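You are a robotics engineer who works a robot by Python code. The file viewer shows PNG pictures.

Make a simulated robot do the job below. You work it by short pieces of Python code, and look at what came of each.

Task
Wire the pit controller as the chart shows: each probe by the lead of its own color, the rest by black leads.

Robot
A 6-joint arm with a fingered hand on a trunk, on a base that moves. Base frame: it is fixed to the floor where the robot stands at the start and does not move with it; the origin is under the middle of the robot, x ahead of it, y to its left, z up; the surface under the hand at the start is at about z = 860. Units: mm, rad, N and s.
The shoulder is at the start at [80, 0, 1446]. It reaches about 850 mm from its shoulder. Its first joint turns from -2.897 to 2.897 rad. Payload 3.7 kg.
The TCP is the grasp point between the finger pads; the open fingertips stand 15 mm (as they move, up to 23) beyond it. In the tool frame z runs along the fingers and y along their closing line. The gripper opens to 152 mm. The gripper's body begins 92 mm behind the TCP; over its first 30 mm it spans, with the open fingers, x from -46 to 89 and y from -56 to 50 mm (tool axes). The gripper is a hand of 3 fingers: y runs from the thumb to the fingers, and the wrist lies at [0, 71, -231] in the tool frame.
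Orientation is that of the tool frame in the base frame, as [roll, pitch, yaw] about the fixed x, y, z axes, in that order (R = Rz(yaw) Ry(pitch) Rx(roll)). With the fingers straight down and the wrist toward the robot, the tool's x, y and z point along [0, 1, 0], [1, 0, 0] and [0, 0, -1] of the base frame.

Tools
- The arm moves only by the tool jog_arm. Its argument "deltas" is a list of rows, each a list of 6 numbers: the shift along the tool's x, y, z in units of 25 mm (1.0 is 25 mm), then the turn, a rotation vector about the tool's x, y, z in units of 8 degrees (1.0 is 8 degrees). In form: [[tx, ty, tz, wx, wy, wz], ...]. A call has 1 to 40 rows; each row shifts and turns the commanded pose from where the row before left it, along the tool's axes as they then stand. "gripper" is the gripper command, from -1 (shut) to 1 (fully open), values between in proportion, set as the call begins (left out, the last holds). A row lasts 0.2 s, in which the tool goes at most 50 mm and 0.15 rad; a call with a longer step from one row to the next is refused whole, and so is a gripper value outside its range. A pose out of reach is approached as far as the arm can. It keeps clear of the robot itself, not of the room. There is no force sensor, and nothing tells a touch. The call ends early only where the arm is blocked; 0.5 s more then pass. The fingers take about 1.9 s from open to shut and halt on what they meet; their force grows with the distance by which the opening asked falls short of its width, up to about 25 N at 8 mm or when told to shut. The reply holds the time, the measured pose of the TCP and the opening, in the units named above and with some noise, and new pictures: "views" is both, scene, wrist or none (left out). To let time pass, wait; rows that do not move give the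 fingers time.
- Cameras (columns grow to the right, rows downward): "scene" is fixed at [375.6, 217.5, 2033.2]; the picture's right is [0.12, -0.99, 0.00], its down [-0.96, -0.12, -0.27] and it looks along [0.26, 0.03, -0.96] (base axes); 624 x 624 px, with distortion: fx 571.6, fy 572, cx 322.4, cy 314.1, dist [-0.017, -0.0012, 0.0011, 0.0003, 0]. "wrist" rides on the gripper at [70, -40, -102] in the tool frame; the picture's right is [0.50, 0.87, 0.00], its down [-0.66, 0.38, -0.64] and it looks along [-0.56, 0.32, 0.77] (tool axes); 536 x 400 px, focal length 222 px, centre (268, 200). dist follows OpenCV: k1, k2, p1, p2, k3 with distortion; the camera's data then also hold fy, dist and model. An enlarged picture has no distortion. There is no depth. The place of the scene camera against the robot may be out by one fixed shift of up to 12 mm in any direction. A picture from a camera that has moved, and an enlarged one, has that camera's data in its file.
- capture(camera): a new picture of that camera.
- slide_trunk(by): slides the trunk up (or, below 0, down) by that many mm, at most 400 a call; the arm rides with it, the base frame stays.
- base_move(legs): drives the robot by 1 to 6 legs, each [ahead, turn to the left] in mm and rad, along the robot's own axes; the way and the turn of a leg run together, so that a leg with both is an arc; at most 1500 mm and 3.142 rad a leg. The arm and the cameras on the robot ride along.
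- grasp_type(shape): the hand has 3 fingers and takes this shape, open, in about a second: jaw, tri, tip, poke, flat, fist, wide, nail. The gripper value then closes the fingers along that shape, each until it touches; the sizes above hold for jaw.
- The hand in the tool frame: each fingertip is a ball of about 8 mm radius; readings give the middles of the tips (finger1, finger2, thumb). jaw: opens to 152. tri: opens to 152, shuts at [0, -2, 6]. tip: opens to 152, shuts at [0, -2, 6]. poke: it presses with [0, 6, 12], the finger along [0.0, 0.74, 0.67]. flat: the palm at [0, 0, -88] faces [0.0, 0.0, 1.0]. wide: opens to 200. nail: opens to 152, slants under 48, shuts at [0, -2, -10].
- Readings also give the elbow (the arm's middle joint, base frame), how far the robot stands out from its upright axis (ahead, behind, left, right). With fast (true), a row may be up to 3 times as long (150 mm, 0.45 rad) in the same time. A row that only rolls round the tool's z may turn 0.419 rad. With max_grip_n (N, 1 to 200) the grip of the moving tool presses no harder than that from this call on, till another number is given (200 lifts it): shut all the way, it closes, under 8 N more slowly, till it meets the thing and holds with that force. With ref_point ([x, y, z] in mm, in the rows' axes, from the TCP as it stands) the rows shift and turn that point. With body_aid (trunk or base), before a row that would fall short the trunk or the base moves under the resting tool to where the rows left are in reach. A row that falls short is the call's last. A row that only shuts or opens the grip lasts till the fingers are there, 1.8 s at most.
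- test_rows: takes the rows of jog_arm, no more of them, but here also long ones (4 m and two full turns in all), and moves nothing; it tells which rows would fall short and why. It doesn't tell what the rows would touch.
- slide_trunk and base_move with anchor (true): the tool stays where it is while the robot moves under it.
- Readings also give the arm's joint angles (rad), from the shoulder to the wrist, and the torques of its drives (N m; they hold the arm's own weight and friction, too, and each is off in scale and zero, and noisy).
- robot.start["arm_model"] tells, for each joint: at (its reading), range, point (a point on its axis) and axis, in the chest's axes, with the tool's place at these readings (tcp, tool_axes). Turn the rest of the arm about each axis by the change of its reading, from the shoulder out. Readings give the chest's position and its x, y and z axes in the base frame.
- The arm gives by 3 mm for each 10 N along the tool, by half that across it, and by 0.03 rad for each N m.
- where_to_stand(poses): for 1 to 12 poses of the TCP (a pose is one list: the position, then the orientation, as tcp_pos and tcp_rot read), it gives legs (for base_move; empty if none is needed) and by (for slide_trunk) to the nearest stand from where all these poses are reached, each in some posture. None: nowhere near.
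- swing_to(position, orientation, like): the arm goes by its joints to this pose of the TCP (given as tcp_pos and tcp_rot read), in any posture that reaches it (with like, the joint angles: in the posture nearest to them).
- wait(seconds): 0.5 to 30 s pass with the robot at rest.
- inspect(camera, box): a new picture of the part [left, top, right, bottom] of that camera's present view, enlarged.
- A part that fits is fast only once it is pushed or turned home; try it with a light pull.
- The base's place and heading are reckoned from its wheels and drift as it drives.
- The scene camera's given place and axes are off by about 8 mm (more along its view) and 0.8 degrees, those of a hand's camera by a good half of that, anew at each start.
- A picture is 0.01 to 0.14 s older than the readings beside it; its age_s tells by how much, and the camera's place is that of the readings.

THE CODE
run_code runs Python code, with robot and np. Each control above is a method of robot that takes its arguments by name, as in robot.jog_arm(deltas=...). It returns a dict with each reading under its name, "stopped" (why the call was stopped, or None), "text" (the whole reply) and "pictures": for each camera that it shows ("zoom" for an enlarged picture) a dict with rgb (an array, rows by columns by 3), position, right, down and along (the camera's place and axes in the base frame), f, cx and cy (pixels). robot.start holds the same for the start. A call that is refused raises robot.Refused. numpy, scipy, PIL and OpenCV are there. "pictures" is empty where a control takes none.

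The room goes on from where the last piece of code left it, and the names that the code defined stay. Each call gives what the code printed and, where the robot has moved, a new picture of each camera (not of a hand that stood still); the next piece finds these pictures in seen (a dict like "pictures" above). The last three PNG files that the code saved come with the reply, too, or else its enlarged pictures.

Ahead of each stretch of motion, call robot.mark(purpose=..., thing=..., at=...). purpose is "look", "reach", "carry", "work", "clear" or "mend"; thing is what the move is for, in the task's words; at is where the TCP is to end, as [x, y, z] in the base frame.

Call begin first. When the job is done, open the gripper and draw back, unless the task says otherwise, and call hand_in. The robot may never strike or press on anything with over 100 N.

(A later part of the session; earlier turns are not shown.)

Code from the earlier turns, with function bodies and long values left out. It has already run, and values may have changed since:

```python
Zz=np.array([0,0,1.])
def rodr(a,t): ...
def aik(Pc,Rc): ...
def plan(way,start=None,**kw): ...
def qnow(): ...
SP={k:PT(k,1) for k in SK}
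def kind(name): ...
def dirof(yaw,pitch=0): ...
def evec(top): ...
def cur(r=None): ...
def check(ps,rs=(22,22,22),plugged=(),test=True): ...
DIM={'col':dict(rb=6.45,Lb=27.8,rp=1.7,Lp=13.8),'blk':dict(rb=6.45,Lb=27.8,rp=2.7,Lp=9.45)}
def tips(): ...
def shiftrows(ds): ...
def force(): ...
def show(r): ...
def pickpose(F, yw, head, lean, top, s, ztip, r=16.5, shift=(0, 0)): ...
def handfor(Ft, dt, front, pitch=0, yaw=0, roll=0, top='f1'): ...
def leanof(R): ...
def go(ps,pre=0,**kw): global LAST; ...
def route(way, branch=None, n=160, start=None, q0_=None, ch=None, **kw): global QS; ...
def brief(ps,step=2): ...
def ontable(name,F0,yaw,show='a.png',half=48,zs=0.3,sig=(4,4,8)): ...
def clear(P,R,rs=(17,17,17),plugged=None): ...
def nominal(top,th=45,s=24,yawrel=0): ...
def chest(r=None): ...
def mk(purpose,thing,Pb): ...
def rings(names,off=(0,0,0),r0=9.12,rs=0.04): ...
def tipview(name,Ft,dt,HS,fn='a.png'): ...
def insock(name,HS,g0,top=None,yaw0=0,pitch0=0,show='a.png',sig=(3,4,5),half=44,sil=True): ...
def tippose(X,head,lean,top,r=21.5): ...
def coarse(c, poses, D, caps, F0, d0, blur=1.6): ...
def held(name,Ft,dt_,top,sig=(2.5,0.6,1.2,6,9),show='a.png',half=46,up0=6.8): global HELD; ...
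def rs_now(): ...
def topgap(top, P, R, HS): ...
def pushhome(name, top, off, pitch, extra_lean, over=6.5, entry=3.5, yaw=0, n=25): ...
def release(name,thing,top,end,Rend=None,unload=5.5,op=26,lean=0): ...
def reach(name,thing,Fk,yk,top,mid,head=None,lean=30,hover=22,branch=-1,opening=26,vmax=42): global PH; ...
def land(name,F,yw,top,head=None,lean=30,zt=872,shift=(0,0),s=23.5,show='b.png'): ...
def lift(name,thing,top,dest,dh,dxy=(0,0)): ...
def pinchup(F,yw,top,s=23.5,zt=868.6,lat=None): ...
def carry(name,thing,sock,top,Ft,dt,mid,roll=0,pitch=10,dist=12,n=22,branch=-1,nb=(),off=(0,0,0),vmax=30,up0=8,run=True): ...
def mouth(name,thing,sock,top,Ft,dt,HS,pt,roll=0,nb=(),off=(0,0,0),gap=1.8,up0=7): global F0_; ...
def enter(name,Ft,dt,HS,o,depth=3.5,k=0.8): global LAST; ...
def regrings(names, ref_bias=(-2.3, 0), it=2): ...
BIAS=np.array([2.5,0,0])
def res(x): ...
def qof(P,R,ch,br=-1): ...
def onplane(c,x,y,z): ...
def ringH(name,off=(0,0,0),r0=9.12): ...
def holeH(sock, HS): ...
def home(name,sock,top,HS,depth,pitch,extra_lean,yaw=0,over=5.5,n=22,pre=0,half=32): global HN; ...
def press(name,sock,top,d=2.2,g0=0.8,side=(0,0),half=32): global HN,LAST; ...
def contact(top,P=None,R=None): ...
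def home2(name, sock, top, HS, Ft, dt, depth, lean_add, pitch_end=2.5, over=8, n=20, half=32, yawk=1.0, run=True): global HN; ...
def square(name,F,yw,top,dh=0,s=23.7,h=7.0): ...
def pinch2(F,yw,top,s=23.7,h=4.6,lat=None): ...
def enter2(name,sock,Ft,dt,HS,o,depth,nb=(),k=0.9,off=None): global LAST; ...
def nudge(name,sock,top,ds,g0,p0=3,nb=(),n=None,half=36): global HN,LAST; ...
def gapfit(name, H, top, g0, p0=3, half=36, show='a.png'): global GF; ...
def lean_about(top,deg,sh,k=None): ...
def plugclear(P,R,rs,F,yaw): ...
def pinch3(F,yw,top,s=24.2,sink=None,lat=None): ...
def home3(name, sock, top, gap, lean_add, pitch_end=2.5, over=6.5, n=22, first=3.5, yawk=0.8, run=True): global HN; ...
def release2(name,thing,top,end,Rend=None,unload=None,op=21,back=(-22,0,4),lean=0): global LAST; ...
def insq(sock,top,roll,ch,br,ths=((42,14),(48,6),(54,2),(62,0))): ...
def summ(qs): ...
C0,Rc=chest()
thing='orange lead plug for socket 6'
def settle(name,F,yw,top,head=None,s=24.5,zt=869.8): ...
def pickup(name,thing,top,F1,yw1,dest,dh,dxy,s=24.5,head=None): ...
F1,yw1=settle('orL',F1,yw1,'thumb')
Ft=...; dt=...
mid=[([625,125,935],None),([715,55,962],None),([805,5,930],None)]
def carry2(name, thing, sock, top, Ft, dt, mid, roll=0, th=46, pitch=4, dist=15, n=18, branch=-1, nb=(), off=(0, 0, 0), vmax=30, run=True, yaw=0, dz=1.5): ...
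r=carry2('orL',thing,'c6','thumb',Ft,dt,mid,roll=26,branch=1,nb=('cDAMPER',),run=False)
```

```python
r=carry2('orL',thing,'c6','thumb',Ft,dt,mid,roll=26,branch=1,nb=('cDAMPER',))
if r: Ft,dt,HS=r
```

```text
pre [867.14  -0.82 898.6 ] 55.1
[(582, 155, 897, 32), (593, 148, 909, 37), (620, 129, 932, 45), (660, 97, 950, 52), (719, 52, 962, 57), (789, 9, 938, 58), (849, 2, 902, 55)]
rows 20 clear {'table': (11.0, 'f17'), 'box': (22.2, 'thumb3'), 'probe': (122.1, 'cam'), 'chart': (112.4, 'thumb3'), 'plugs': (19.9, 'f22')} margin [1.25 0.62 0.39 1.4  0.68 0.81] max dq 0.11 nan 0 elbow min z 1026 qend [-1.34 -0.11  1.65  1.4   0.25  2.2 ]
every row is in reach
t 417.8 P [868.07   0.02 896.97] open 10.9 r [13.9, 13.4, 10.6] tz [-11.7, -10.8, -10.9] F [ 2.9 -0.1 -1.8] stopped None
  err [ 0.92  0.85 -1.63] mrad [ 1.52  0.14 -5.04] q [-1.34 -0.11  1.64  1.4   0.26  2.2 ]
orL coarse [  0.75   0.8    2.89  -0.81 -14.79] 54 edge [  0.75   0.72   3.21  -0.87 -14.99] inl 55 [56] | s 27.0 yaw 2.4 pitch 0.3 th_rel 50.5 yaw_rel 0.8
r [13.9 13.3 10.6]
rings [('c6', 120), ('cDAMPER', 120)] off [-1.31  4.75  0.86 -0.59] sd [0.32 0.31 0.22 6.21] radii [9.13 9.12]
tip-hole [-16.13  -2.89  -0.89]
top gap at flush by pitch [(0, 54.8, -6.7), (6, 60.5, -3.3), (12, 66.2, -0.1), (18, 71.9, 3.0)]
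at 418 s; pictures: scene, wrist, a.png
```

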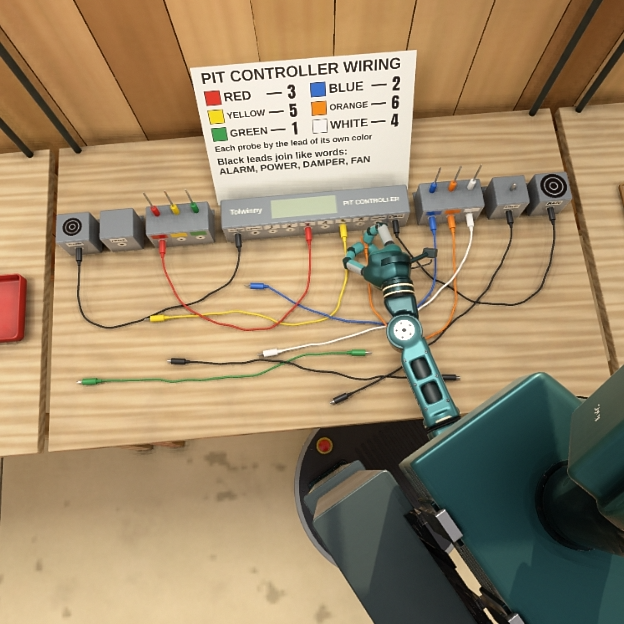

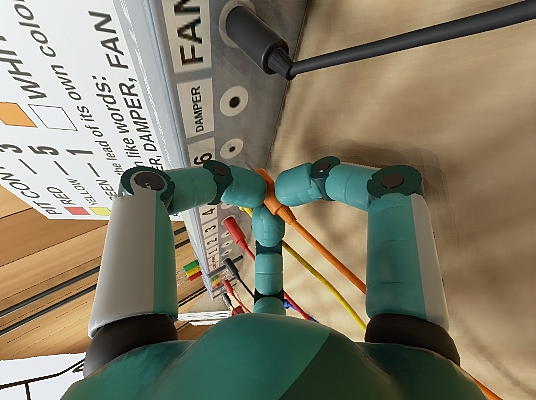

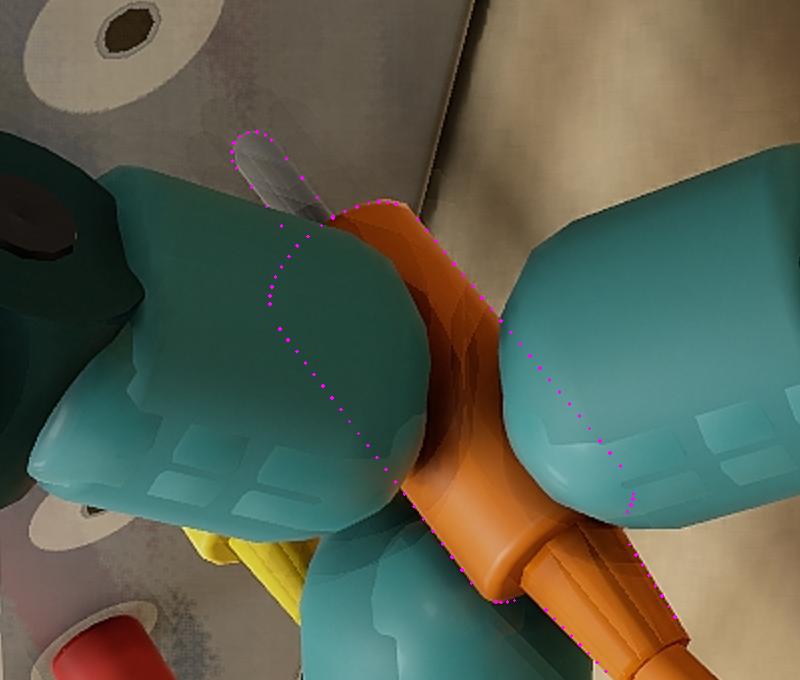

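```python
def finalclear(sock,top,Ft,dt,HS,rolls,adds,pitch=2):
    P,R=cur(); Cpt=R.T@(contact(top)-P); out=[]
    for roll in rolls:
        for add in adds:
            Pa,Ra=handfor(Ft,dt,HS,pitch,roll=roll,top=top); Cp=Pa+Ra@Cpt; M=rodr(Ra@np.cross([0,0,1.],evec(top)),np.radians(add)); Pb,Rb=Cp+M@(Pa-Cp),M@Ra
            c=clear(Pb-(HS-SP[sock]+BIAS),Rb,rs_now()); q=min(aik(Rc.T@(Pb-C0),Rc.T@Rb),key=lambda x:np.abs(x-qnow()).sum())
            print(roll,add,'lean',leanof(Rb),'top',topgap(top,Pb,Rb,HS),'table',c['table'],'plugs',c['plugs'],'q',np.round(q[3:],2))
C0,Rc=chest()
finalclear('c6','thumb',Ft,dt,HS,(24,27,30),(4,8,12))
```

```text
24 4 lean 59.6 top -2.8 table (6.2, 'f17') plugs (-2.6, 'f23') q [1.06 0.45 2.51]
24 8 lean 63.1 top -0.0 table (3.1, 'f17') plugs (-3.7, 'f23') q [0.92 0.56 2.65]
24 12 lean 66.7 top 2.8 table (-0.0, 'f17') plugs (-4.9, 'f23') q [0.83 0.68 2.74]
27 4 lean 60.4 top -2.8 table (3.8, 'f17') plugs (-1.3, 'f23') q [1.04 0.44 2.58]
27 8 lean 63.8 top -0.1 table (0.7, 'f17') plugs (-2.6, 'f23') q [0.92 0.56 2.71]
27 12 lean 67.3 top 2.7 table (-2.3, 'f17') plugs (-3.8, 'f23') q [0.84 0.68 2.79]
30 4 lean 61.3 top -2.9 table (1.4, 'f17') plugs (0.1, 'f23') q [1.02 0.43 2.65]
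30 8 lean 64.6 top -0.1 table (-1.6, 'f17') plugs (-1.3, 'f23') q [0.92 0.56 2.76]
30 12 lean 68.0 top 2.7 table (-4.5, 'f17') plugs (-2.6, 'f23') q [0.85 0.68 2.84]
at 418 s; pictures: none, as the robot has not moved
```

```python
r=mouth('orL',thing,'c6','thumb',Ft,dt,HS,2.5,roll=27,nb=('cDAMPER',),off=(0,4.5,0.8),up0=2.8,gap=2.4)
if r: Ft,dt,HS,o=r
```

```text
rows 4 clear {'table': (6.1, 'f17'), 'box': (10.8, 'thumb3'), 'probe': (117.1, 'cam'), 'chart': (101.0, 'thumb3'), 'plugs': (4.5, 'f22')} margin [1.48 1.04 0.93 1.48 0.6  0.6 ] max dq 0.09 nan 0 elbow min z 1026 qend [-1.38 -0.07  1.56  1.22  0.36  2.4 ]
every row is in reach
t 419.1 P [880.81   4.07 898.21] open 7.6 r [13.7, 12.3, 7.0] tz [-9.8, -9.6, -13.7] F [ 1.1  0.  -0.9] stopped None
  err [-0.93 -0.01  1.52] mrad [-5.01 -0.92  6.05] q [-1.37 -0.07  1.56  1.22  0.34  2.4 ]
orL coarse [ 1.23 -0.2  -0.09  1.42 -3.92] 62 edge [ 1.01  0.03 -0.24  0.47 -3.11] inl 54 [56] | s 26.2 yaw 2.2 pitch -0.0 th_rel 53.6 yaw_rel 1.3
rings [('c6', 112), ('cDAMPER', 120)] off [-1.4   4.21  2.74 -0.39] sd [0.31 0.3  0.21 6.19] radii [9.13 9.12]
tip-hole [-2.17  1.55 -3.29] across the view -2.22 top gap now 15.4
at 419 s; pictures: scene, wrist, a.png
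```

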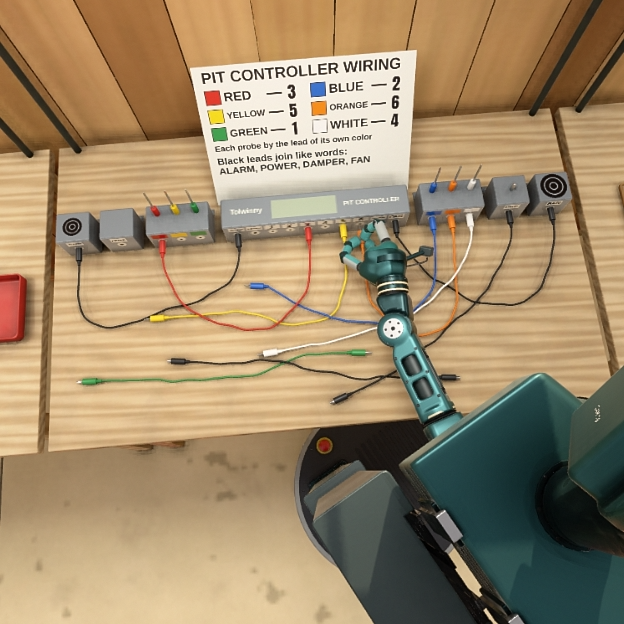

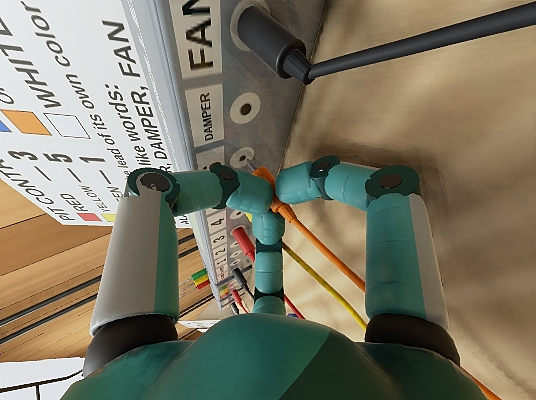

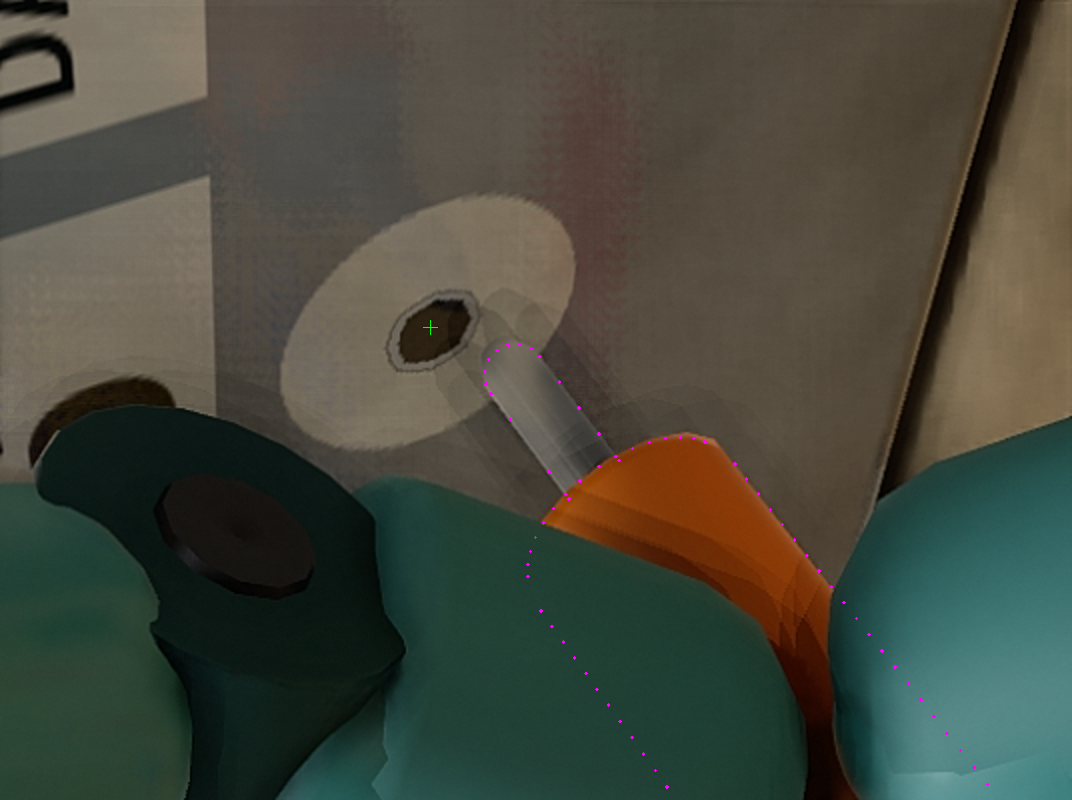

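```python
finalclear('c6','thumb',Ft,dt,HS,(27,),(0,3,6),pitch=1.5)
r=mouth('orL',thing,'c6','thumb',Ft,dt,HS,1.5,roll=27,nb=('cDAMPER',),off=(0,4.5,1.5),up0=3.0,gap=2.0) if False else None
Pa,Ra=handfor(Ft,dt,HS-(13.8+1.8)*dirof(0,1.5),1.5,0.5,roll=27,top='thumb'); ps=plan([(Pa,Ra)],vmax=6,wmax=0.06,v0=3,v1=2,acc=3)
if check(ps,rs_now()):
    go(ps); Ft,dt=held('orL',Ft,dt,'thumb',up0=3.0,show=None,sig=(1.2,0.6,1.0,2,3)); HS=rings(['c6','cDAMPER'],(0,4.5,1.5)); o=HELD['F']+13.8*HELD['d']-HS; print(o); tipview('orL',Ft,dt,HS); F0_=force()
```

```text
27 0 lean 59.0 top 1.0 table (6.7, 'f17') plugs (0.8, 'f23') q [1.17 0.41 2.45]
27 3 lean 61.5 top 2.9 table (4.3, 'f17') plugs (-0.2, 'f23') q [1.05 0.49 2.57]
27 6 lean 64.1 top 4.9 table (2.0, 'f17') plugs (-1.3, 'f23') q [0.96 0.58 2.67]
rows 2 clear {'table': (8.1, 'f17'), 'box': (13.9, 'thumb3'), 'probe': (117.3, 'cam'), 'chart': (104.0, 'thumb3'), 'plugs': (6.3, 'f22')} margin [1.46 1.08 1.   1.64 0.55 0.56] max dq 0.04 nan 0 elbow min z 1026 qend [-1.4  -0.07  1.55  1.18  0.41  2.44]
every row is in reach
t 420.0 P [881.12   3.16 899.26] open 5.9 r [14.0, 12.2, 4.8] tz [-8.9, -9.1, -15.9] F [ 0.5  0.2 -0.2] stopped None
  err [ 0.03 -0.3  -1.42] mrad [ 0.97  3.86 -0.97] q [-1.4  -0.07  1.55  1.2   0.41  2.42]
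orL coarse [0.39 0.08 0.38 1.21 2.57] 61 edge [-0.03  0.22  0.44  0.31  3.67] inl 52 [53] | s 25.9 yaw -1.0 pitch 4.7 th_rel 49.9 yaw_rel 1.6
rings [('c6', 112), ('cDAMPER', 120)] off [-1.57  3.41  0.23 -0.31] sd [0.32 0.29 0.21 6.24] radii [9.13 9.12]
[-1.75 -0.39  2.73]
at 420 s; pictures: scene, wrist, a.png
```

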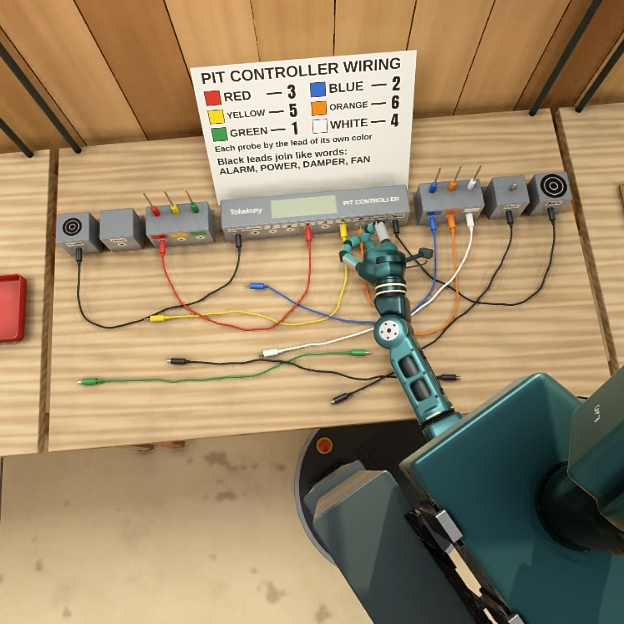

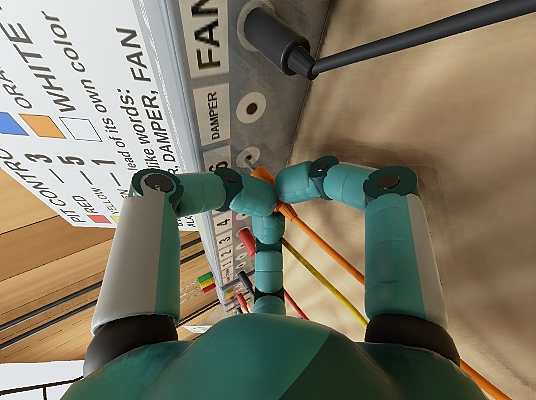

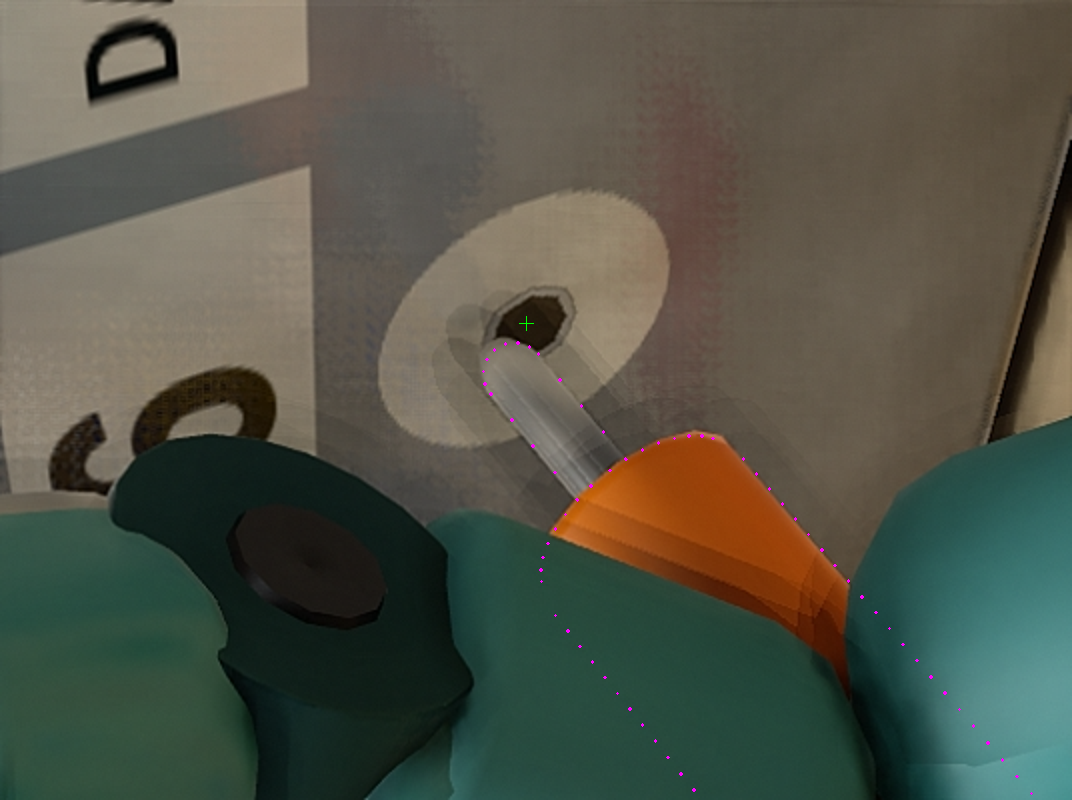

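```python
for k in range(2):
    Ft,dt=held('orL',Ft,dt,'thumb',up0=2.7,show=None,sig=(1.2,0.6,1.0,2,3)); HS=rings(['c6','cDAMPER'],(0,4,1)); o=HELD['F']+13.8*HELD['d']-HS; print(o)
tipview('orL',Ft,dt,HS); r_=robot.capture(camera='wrist'); print(r_['text'][:400])
```

```text
orL coarse [ 0.11 -0.06  0.14  0.61  0.04] 64 edge [-0.02  0.27  0.09 -0.21  0.36] inl 50 [53] | s 25.9 yaw -1.3 pitch 4.9 th_rel 49.6 yaw_rel 1.4
rings [('c6', 112), ('cDAMPER', 120)] off [-1.59  3.39  0.24 -0.29] sd [0.32 0.29 0.21 6.24] radii [9.13 9.12]
[-1.76 -0.55  2.85]
orL coarse [ 0.62  0.32 -0.41  0.86 -0.42] 63 edge [ 0.01  0.23  0.14  0.16 -0.24] inl 50 [53] | s 25.9 yaw -1.1 pitch 4.8 th_rel 49.8 yaw_rel 1.6
rings [('c6', 112), ('cDAMPER', 120)] off [-1.58  3.4   0.24 -0.31] sd [0.32 0.29 0.21 6.24] radii [9.13 9.12]
[-1.76 -0.44  2.79]
taken
at 420 s; pictures: a.png
```

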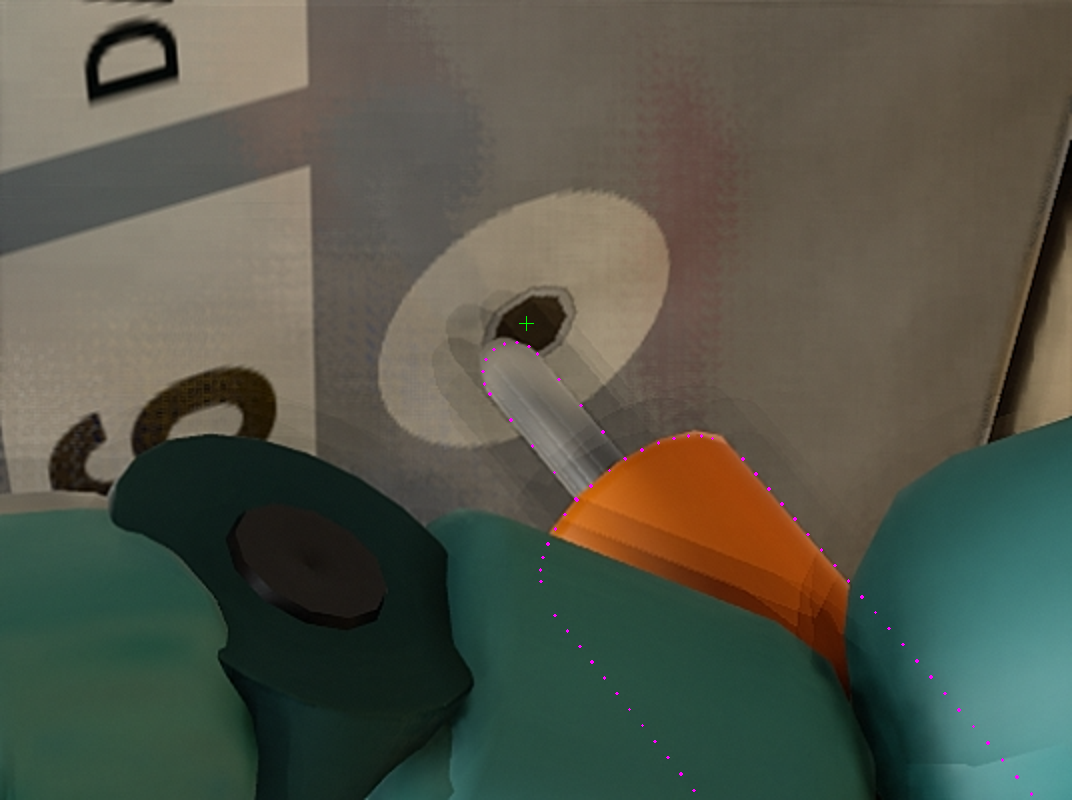

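```python
LAST=robot.jog_arm(deltas=shiftrows([[0.4,0.9,-3.3],[2.2,0,0],[2.4,0,0.1]])); show(LAST); print('dF',force()-F0_)
HN=rings(['c6','cDAMPER'],(0,4,1)); x=gapfit('orL',HN,'thumb',11.5,4,show='b.png'); tipview('orL',*GF,HN)
```

```text
t 421.1 P [884.64   4.06 895.92] open 4.5 r [13.2, 12.3, 2.5] tz [-8.7, -9.2, -15.7] F [-1.3  0.  -1.9] stopped None
dF [-1.77 -0.21 -1.75]
rings [('c6', 110), ('cDAMPER', 120)] off [-0.53  3.94  1.26 -0.24] sd [0.31 0.29 0.21 6.23] radii [9.13 9.12]
orL gap 13.3 yaw 0.2 pitch 8.5 42 [42] tips [[-27.0, -9.9, -3.2], [-24.9, 8.5, 7.3], [-24.5, -5.1, 12.4]] top gap 16.9 lean 58.7
at 421 s; pictures: scene, wrist, b.png, a.png
```

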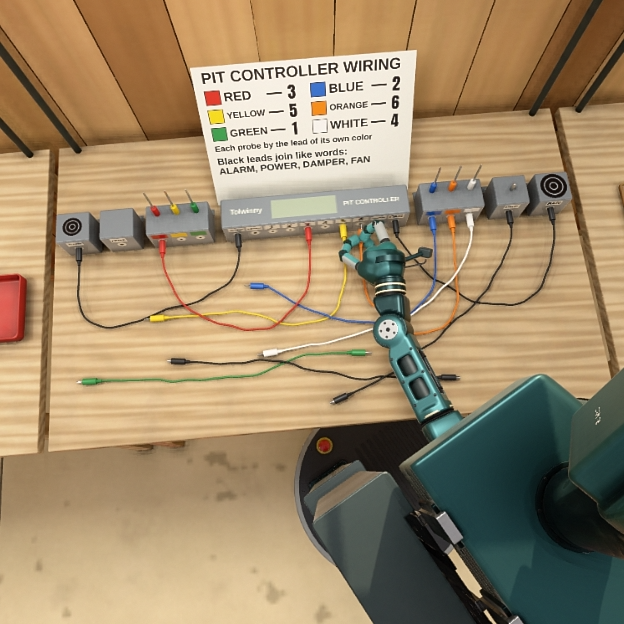

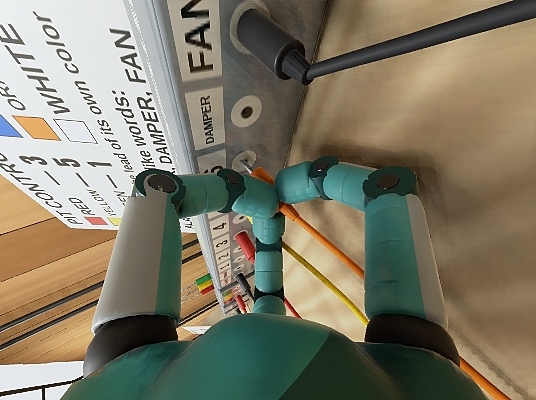

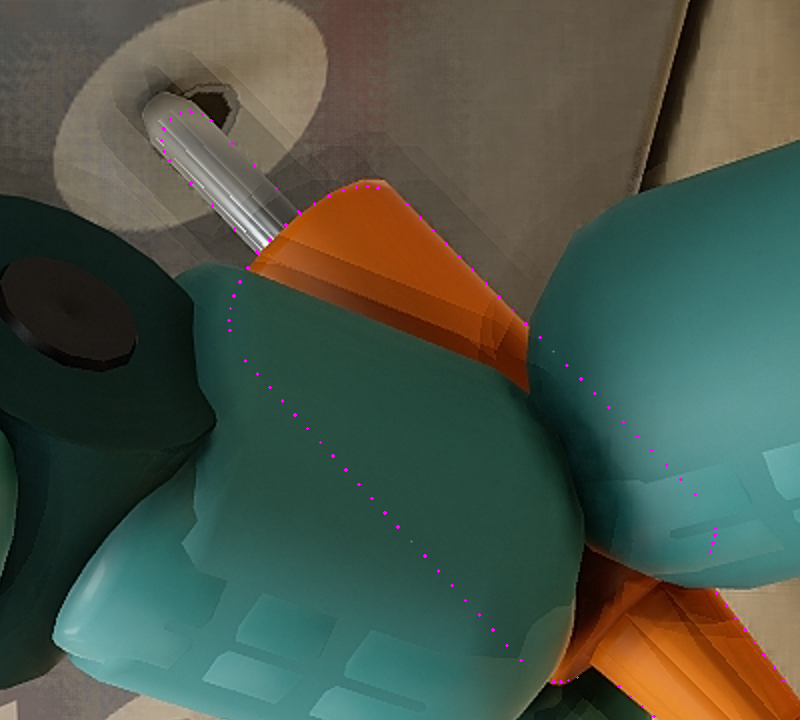

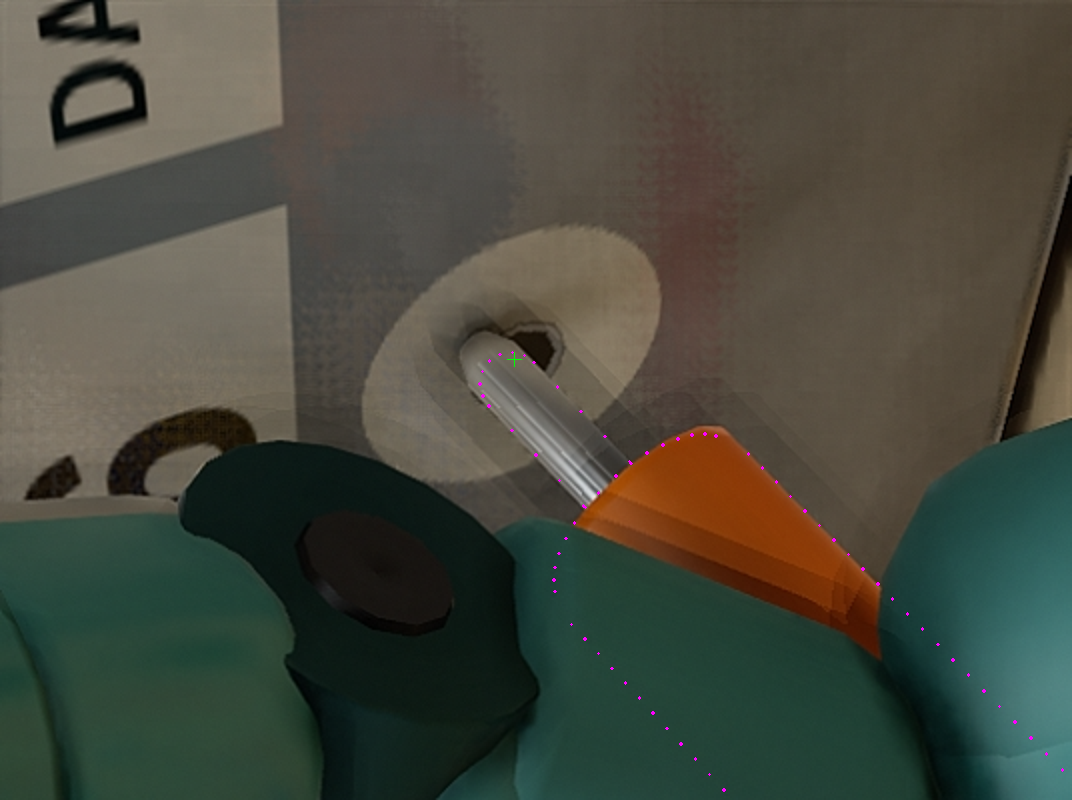

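```python
Ft,dt=held('orL',*nominal('thumb',42,25.5,1),'thumb',up0=2.7,show='b.png',sig=(2,0.6,1.2,4,6)); HS=rings(['c6','cDAMPER'],(0,4,1)); o=HELD['F']+13.8*HELD['d']-HS; print(o)
tipview('orL',Ft,dt,HS); print(LAST['fingertips'])
finalclear('c6','thumb',Ft,dt,HS,(27,),(0,5,10,15),pitch=2)
```

```text
orL coarse [ 1.65 -0.08 -0.91  1.05 -1.1 ] 64 edge [ 1.24 -0.21 -0.59  0.04  0.18] inl 49 [51] | s 25.5 yaw -5.2 pitch 11.6 th_rel 41.8 yaw_rel 1.0
rings [('c6', 109), ('cDAMPER', 120)] off [-0.54  3.93  1.26 -0.17] sd [0.31 0.29 0.21 6.23] radii [9.13 9.12]
[-0.09 -2.04  2.46]
[[10.9, 7.5, -8.7], [-10.6, 6.3, -9.2], [-0.6, -2.4, -15.7]]
27 0 lean 49.8 top -3.4 table (14.7, 'f17') plugs (4.0, 'f23') q [2.23 0.24 1.39]
27 5 lean 53.9 top 0.6 table (10.8, 'f17') plugs (2.4, 'f23') q [1.59 0.26 2.03]
27 10 lean 58.0 top 3.7 table (6.9, 'f17') plugs (0.7, 'f23') q [1.19 0.37 2.43]
27 15 lean 62.3 top 6.7 table (3.0, 'f17') plugs (-1.1, 'f23') q [0.98 0.51 2.64]
at 421 s; pictures: b.png, a.png
```

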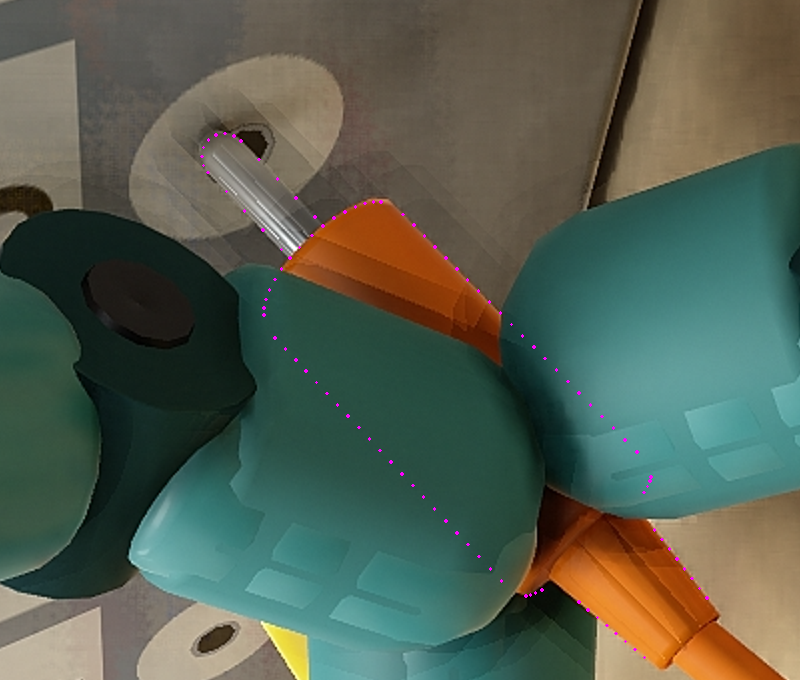

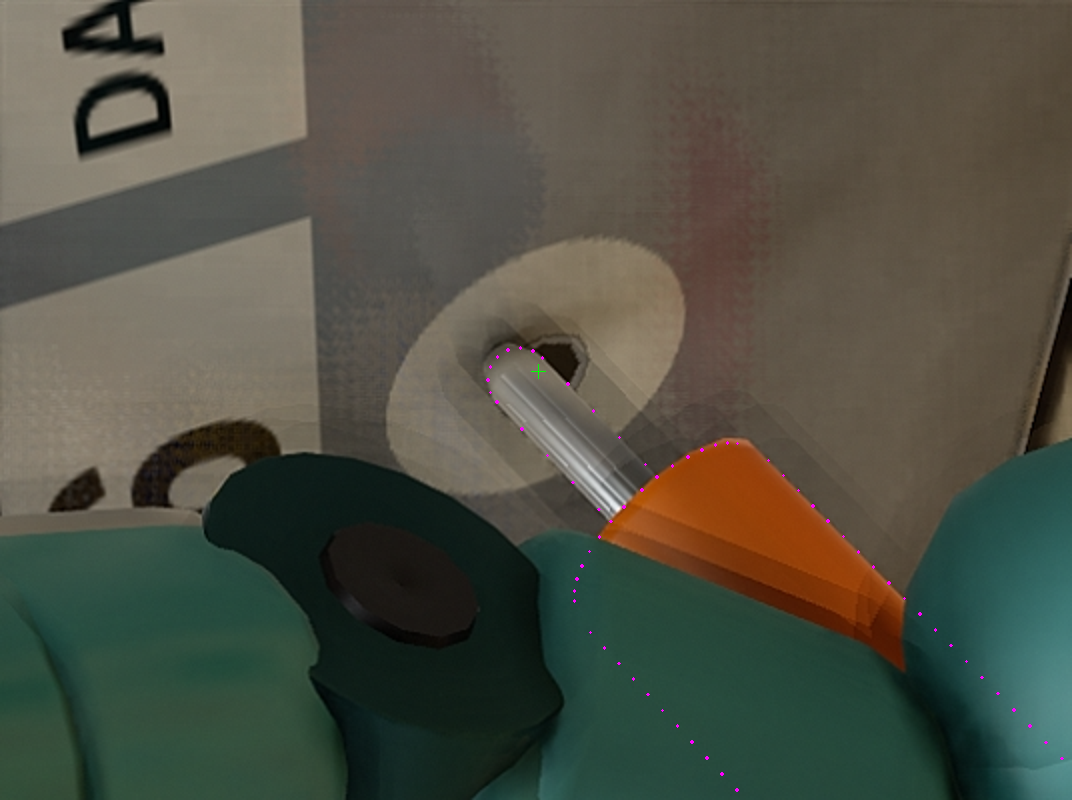

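```python
P,R=cur(); Pa,Ra=handfor(Ft,dt,HS-[1.2,0,0]-(13.8+1.6)*dirof(-1.5,3.5),3.5,-1.5,roll=27,top='thumb')
ps=plan([(P+[-3,0,0.5],R),(Pa,Ra)],vmax=6,wmax=0.05,v0=3,v1=2,acc=3); brief(ps,1)
if check(ps,rs_now()):
    go(ps); Ft,dt=held('orL',Ft,dt,'thumb',up0=2.4,show=None,sig=(1.5,0.6,1.0,3,5)); HS=rings(['c6','cDAMPER'],(0,4,1)); o=HELD['F']+13.8*HELD['d']-HS; print(o); tipview('orL',Ft,dt,HS); F0_=force()
```

```text
[(885, 4, 896, 59), (882, 4, 897, 58), (882, 4, 897, 56), (881, 4, 897, 54), (881, 4, 897, 52), (881, 4, 897, 51)]
rows 5 clear {'table': (4.7, 'f17'), 'box': (10.2, 'thumb5'), 'probe': (105.6, 'cam'), 'chart': (98.0, 'thumb7'), 'plugs': (1.4, 'f23')} margin [1.47 1.09 0.93 0.92 0.55 0.53] max dq 0.24 nan 0 elbow min z 1026 qend [-1.33 -0.05  1.64  1.95  0.27  1.67]
every row is in reach
t 422.5 P [883.64   4.01 899.23] open 3.8 r [13.2, 12.3, 2.5] tz [-8.7, -9.2, -15.7] F [ 1.3 -0.5 -0.8] stopped None
  err [ 2.15 -0.38  1.88] mrad [10.21 -3.94 -0.98] q [-1.33 -0.05  1.65  1.95  0.26  1.68]
orL coarse [ 0.38 -0.21 -1.1  -1.29  0.55] 61 edge [ 0.24 -0.3  -1.09 -0.41  0.3 ] inl 50 [51] | s 25.7 yaw -2.1 pitch 3.8 th_rel 41.5 yaw_rel 0.6
rings [('c6', 106), ('cDAMPER', 120)] off [-1.14  3.83  1.74 -0.76] sd [0.28 0.31 0.23 6.02] radii [9.13 9.12]
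[ 0.18 -0.63  1.21]
at 423 s; pictures: scene, wrist, a.png
```

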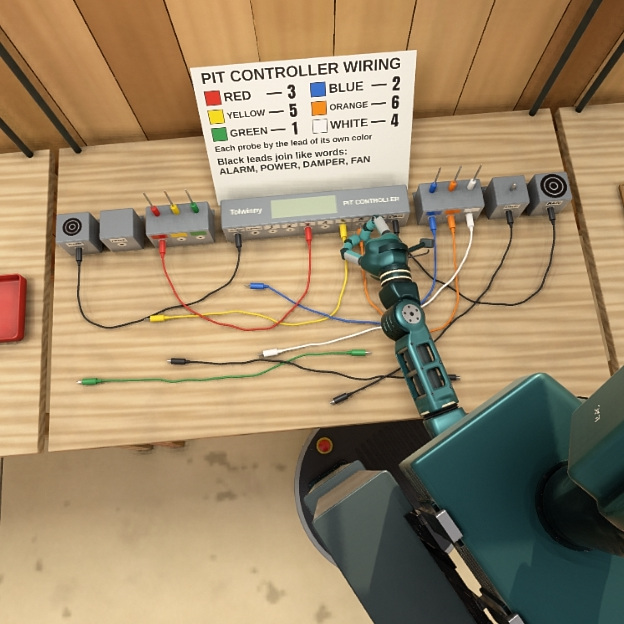

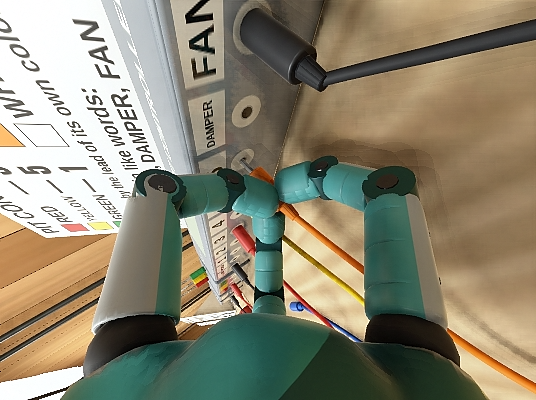

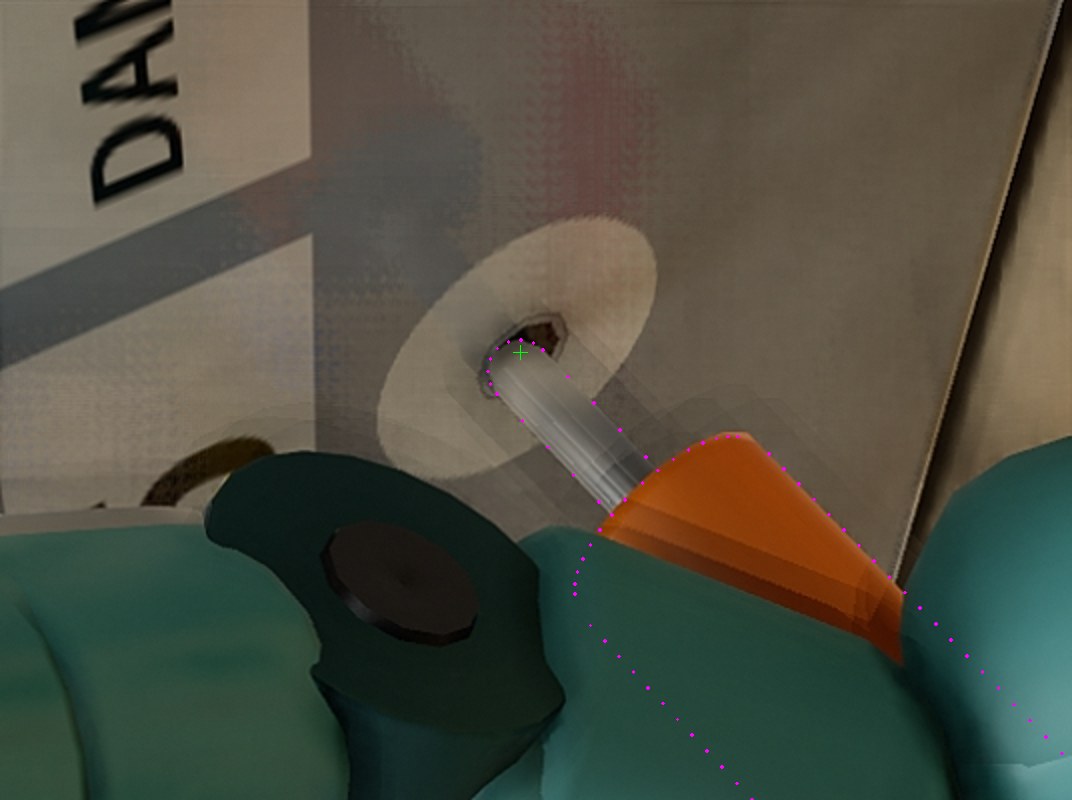

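```python
HS,o=enter2('orL','c6',Ft,dt,HS,o,5,nb=('cDAMPER',),k=0.8); HN=HS
x=gapfit('orL',HN,'thumb',13.8-o[0],4,show='b.png')
```

```text
rings [('c6', 90), ('cDAMPER', 120)] off [-1.77  3.29  1.93 -0.19] sd [0.28 0.32 0.23 5.99] radii [9.13 9.12]
dF [-6.3   0.32  0.88] tip-hole [ 3.15  0.16 -0.21] r [13.2 12.3  2.4]
orL gap 10.7 yaw -2.8 pitch 4.5 44 [44] tips [[-25.9, -11.3, -2.4], [-25.2, 7.2, 8.6], [-22.9, -6.6, 13.3]] top gap 9.2 lean 51.5
at 423 s; pictures: scene, wrist, a.png, b.png
```

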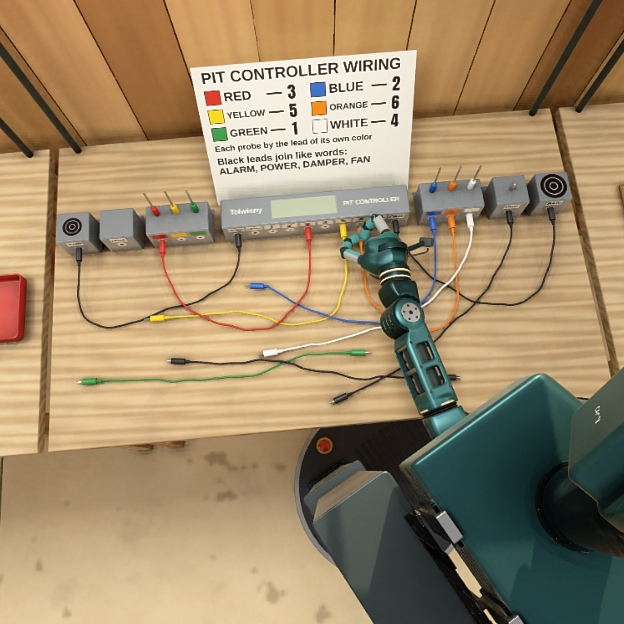

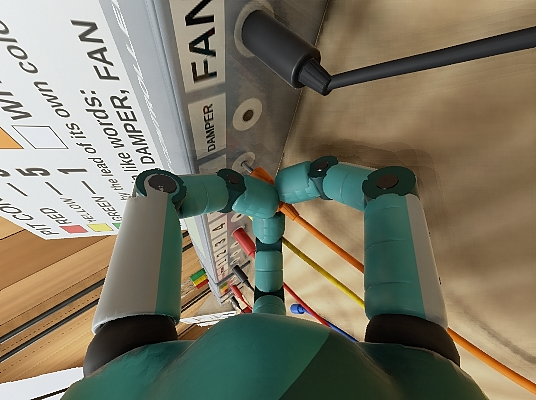

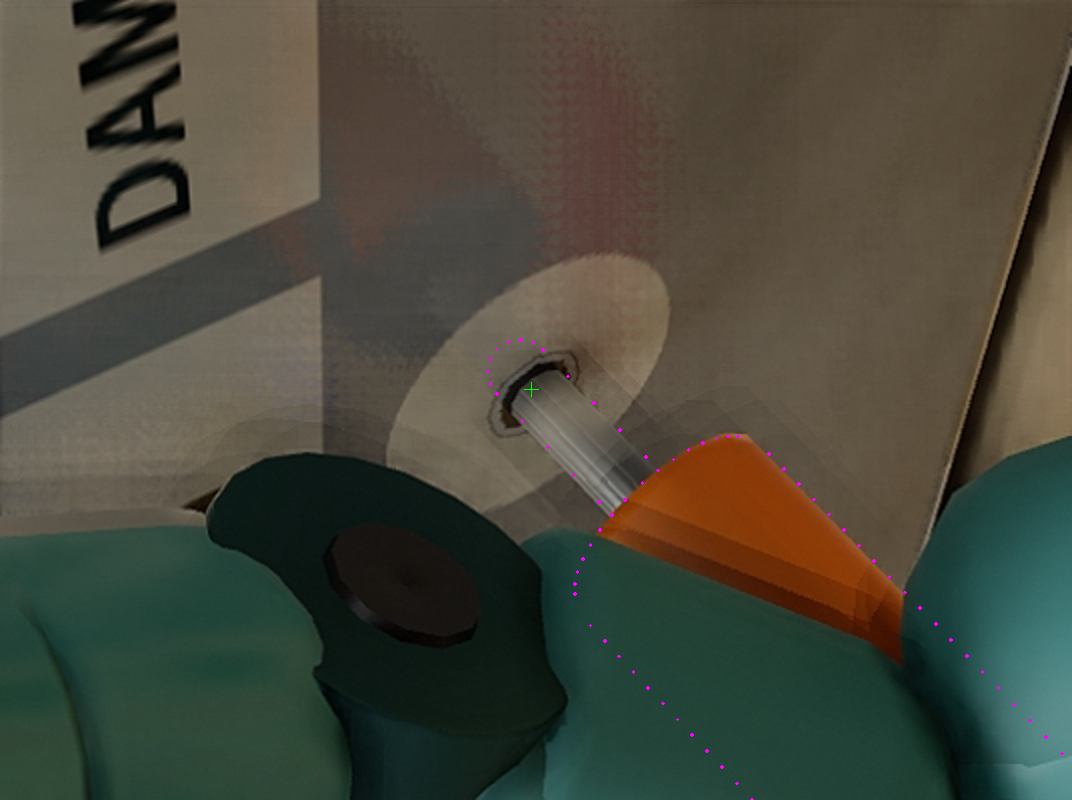

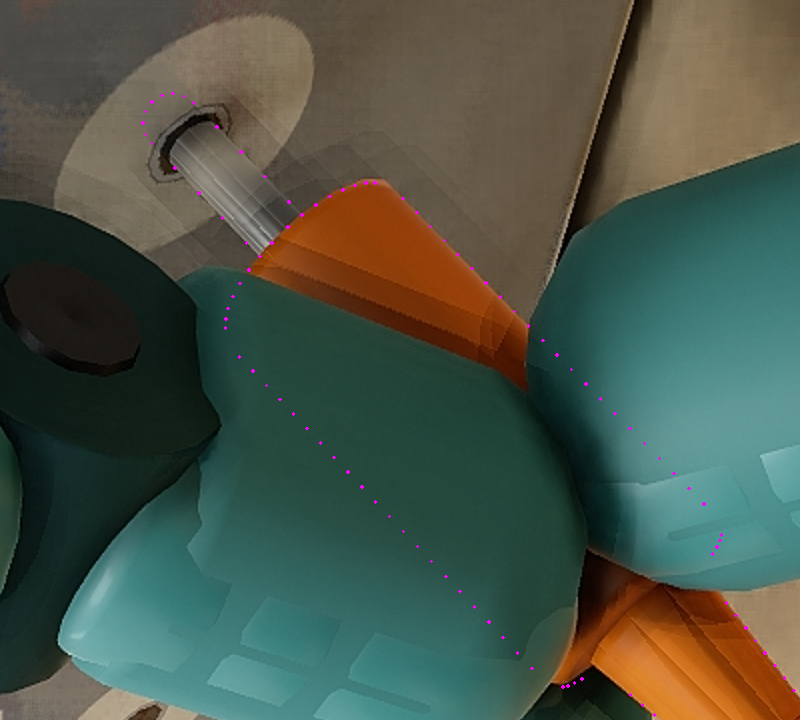

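```python
x=home3('orL','c6','thumb',x[0],7,pitch_end=1.5,over=6,first=3)
```

```text
lean 57.3 top gap at flush 3.2 clear at flush {'table': (7.4, 'f17'), 'box': (2.1, 'thumb4'), 'probe': (104.3, 'cam'), 'chart': (92.2, 'thumb7'), 'plugs': (0.9, 'f23')}
rows 7 clear {'table': (9.3, 'f17'), 'box': (-4.7, 'thumb4'), 'probe': (98.9, 'cam'), 'chart': (85.4, 'thumb7'), 'plugs': (-2.7, 'f23')} margin [1.48 1.1  0.93 0.93 0.6  0.65] max dq 0.37 nan 0 elbow min z 1026 qend [-1.36 -0.01  1.51  1.27  0.35  2.35]
every row is in reach
t 425.1 P [894.26   4.26 900.06] open 3.5 r [14.4, 13.4, 0.9] tz [-7.7, -8.5, -17.4] F [-21.   -0.2   3. ] stopped None
  err [-7.94  1.12  0.62] mrad [1.46 7.58 6.48] q [-1.36 -0.02  1.52  1.31  0.34  2.32]
dF [-22.29   0.27   3.82]
ring inl 67 r 9.27 moved [0.25 1.36 0.96]
orL gap 6.5 yaw -2.3 pitch 5.6 41 [43] tips [[-21.6, -12.2, -3.8], [-21.2, 8.3, 8.1], [-22.5, -7.2, 13.2]] top gap 7.1 lean 56.9
at 425 s; pictures: scene, wrist, a.png
```

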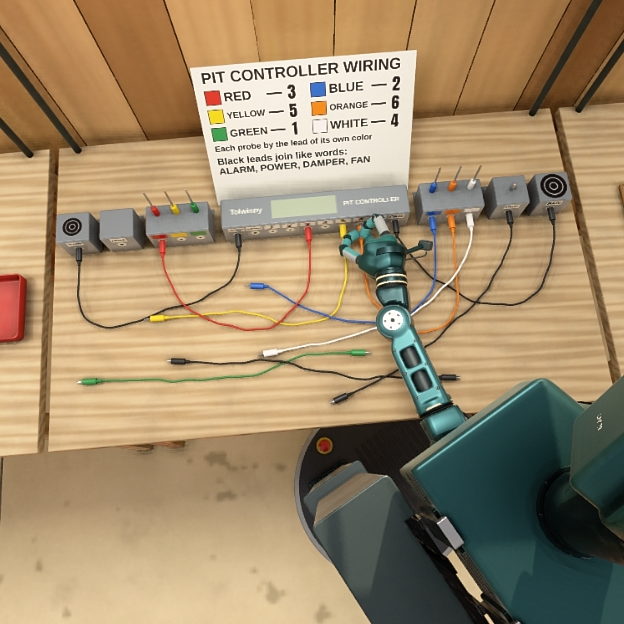

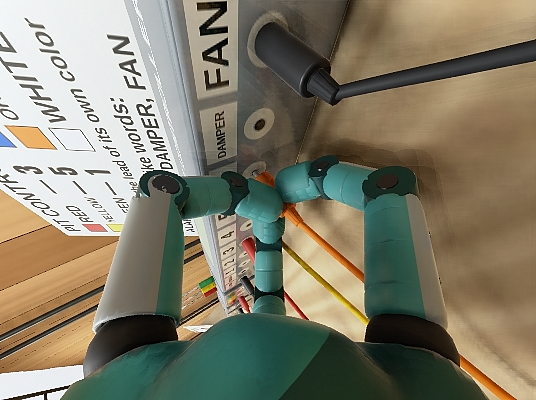

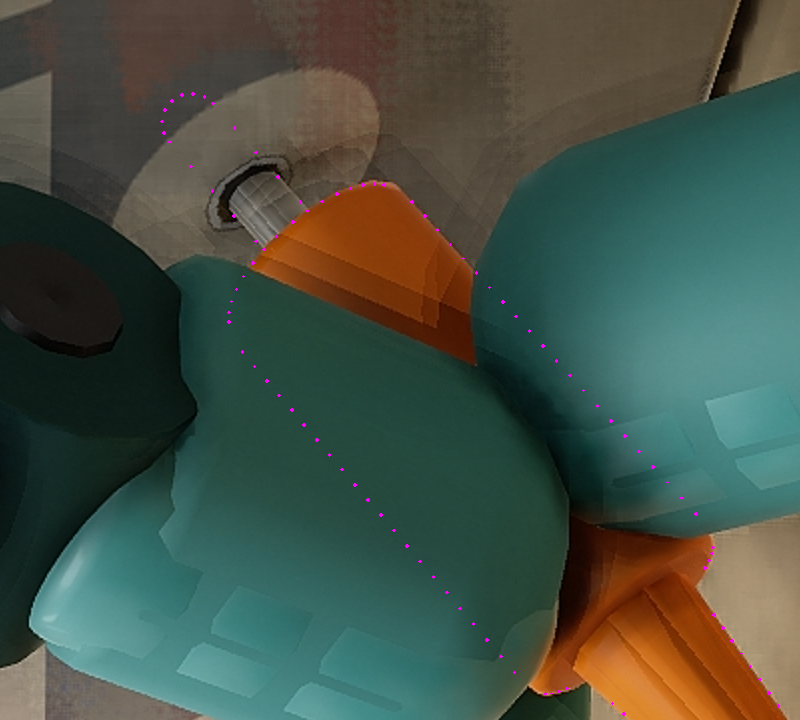

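```python
x=nudge('orL','c6','thumb',[[-0.6,-0.6,1.5],[0,-0.5,1.3]],5,3)
```

```text
t 425.8 P [895.3    3.25 898.58] open 3.5 r [14.4, 13.4, 0.9] tz [-7.7, -8.5, -17.4] F [-16.5   1.   -3.1] stopped None
dF [-17.8    1.5   -2.25]
ring inl 68 r 9.2 moved [ 2.03 -1.23 -1.67]
orL gap 6.1 yaw -2.9 pitch 5.2 43 [45] tips [[-21.3, -12.3, -3.7], [-21.1, 8.2, 8.1], [-22.3, -7.3, 13.2]] top gap 6.4 lean 56.5
at 426 s; pictures: scene, wrist, a.png
```

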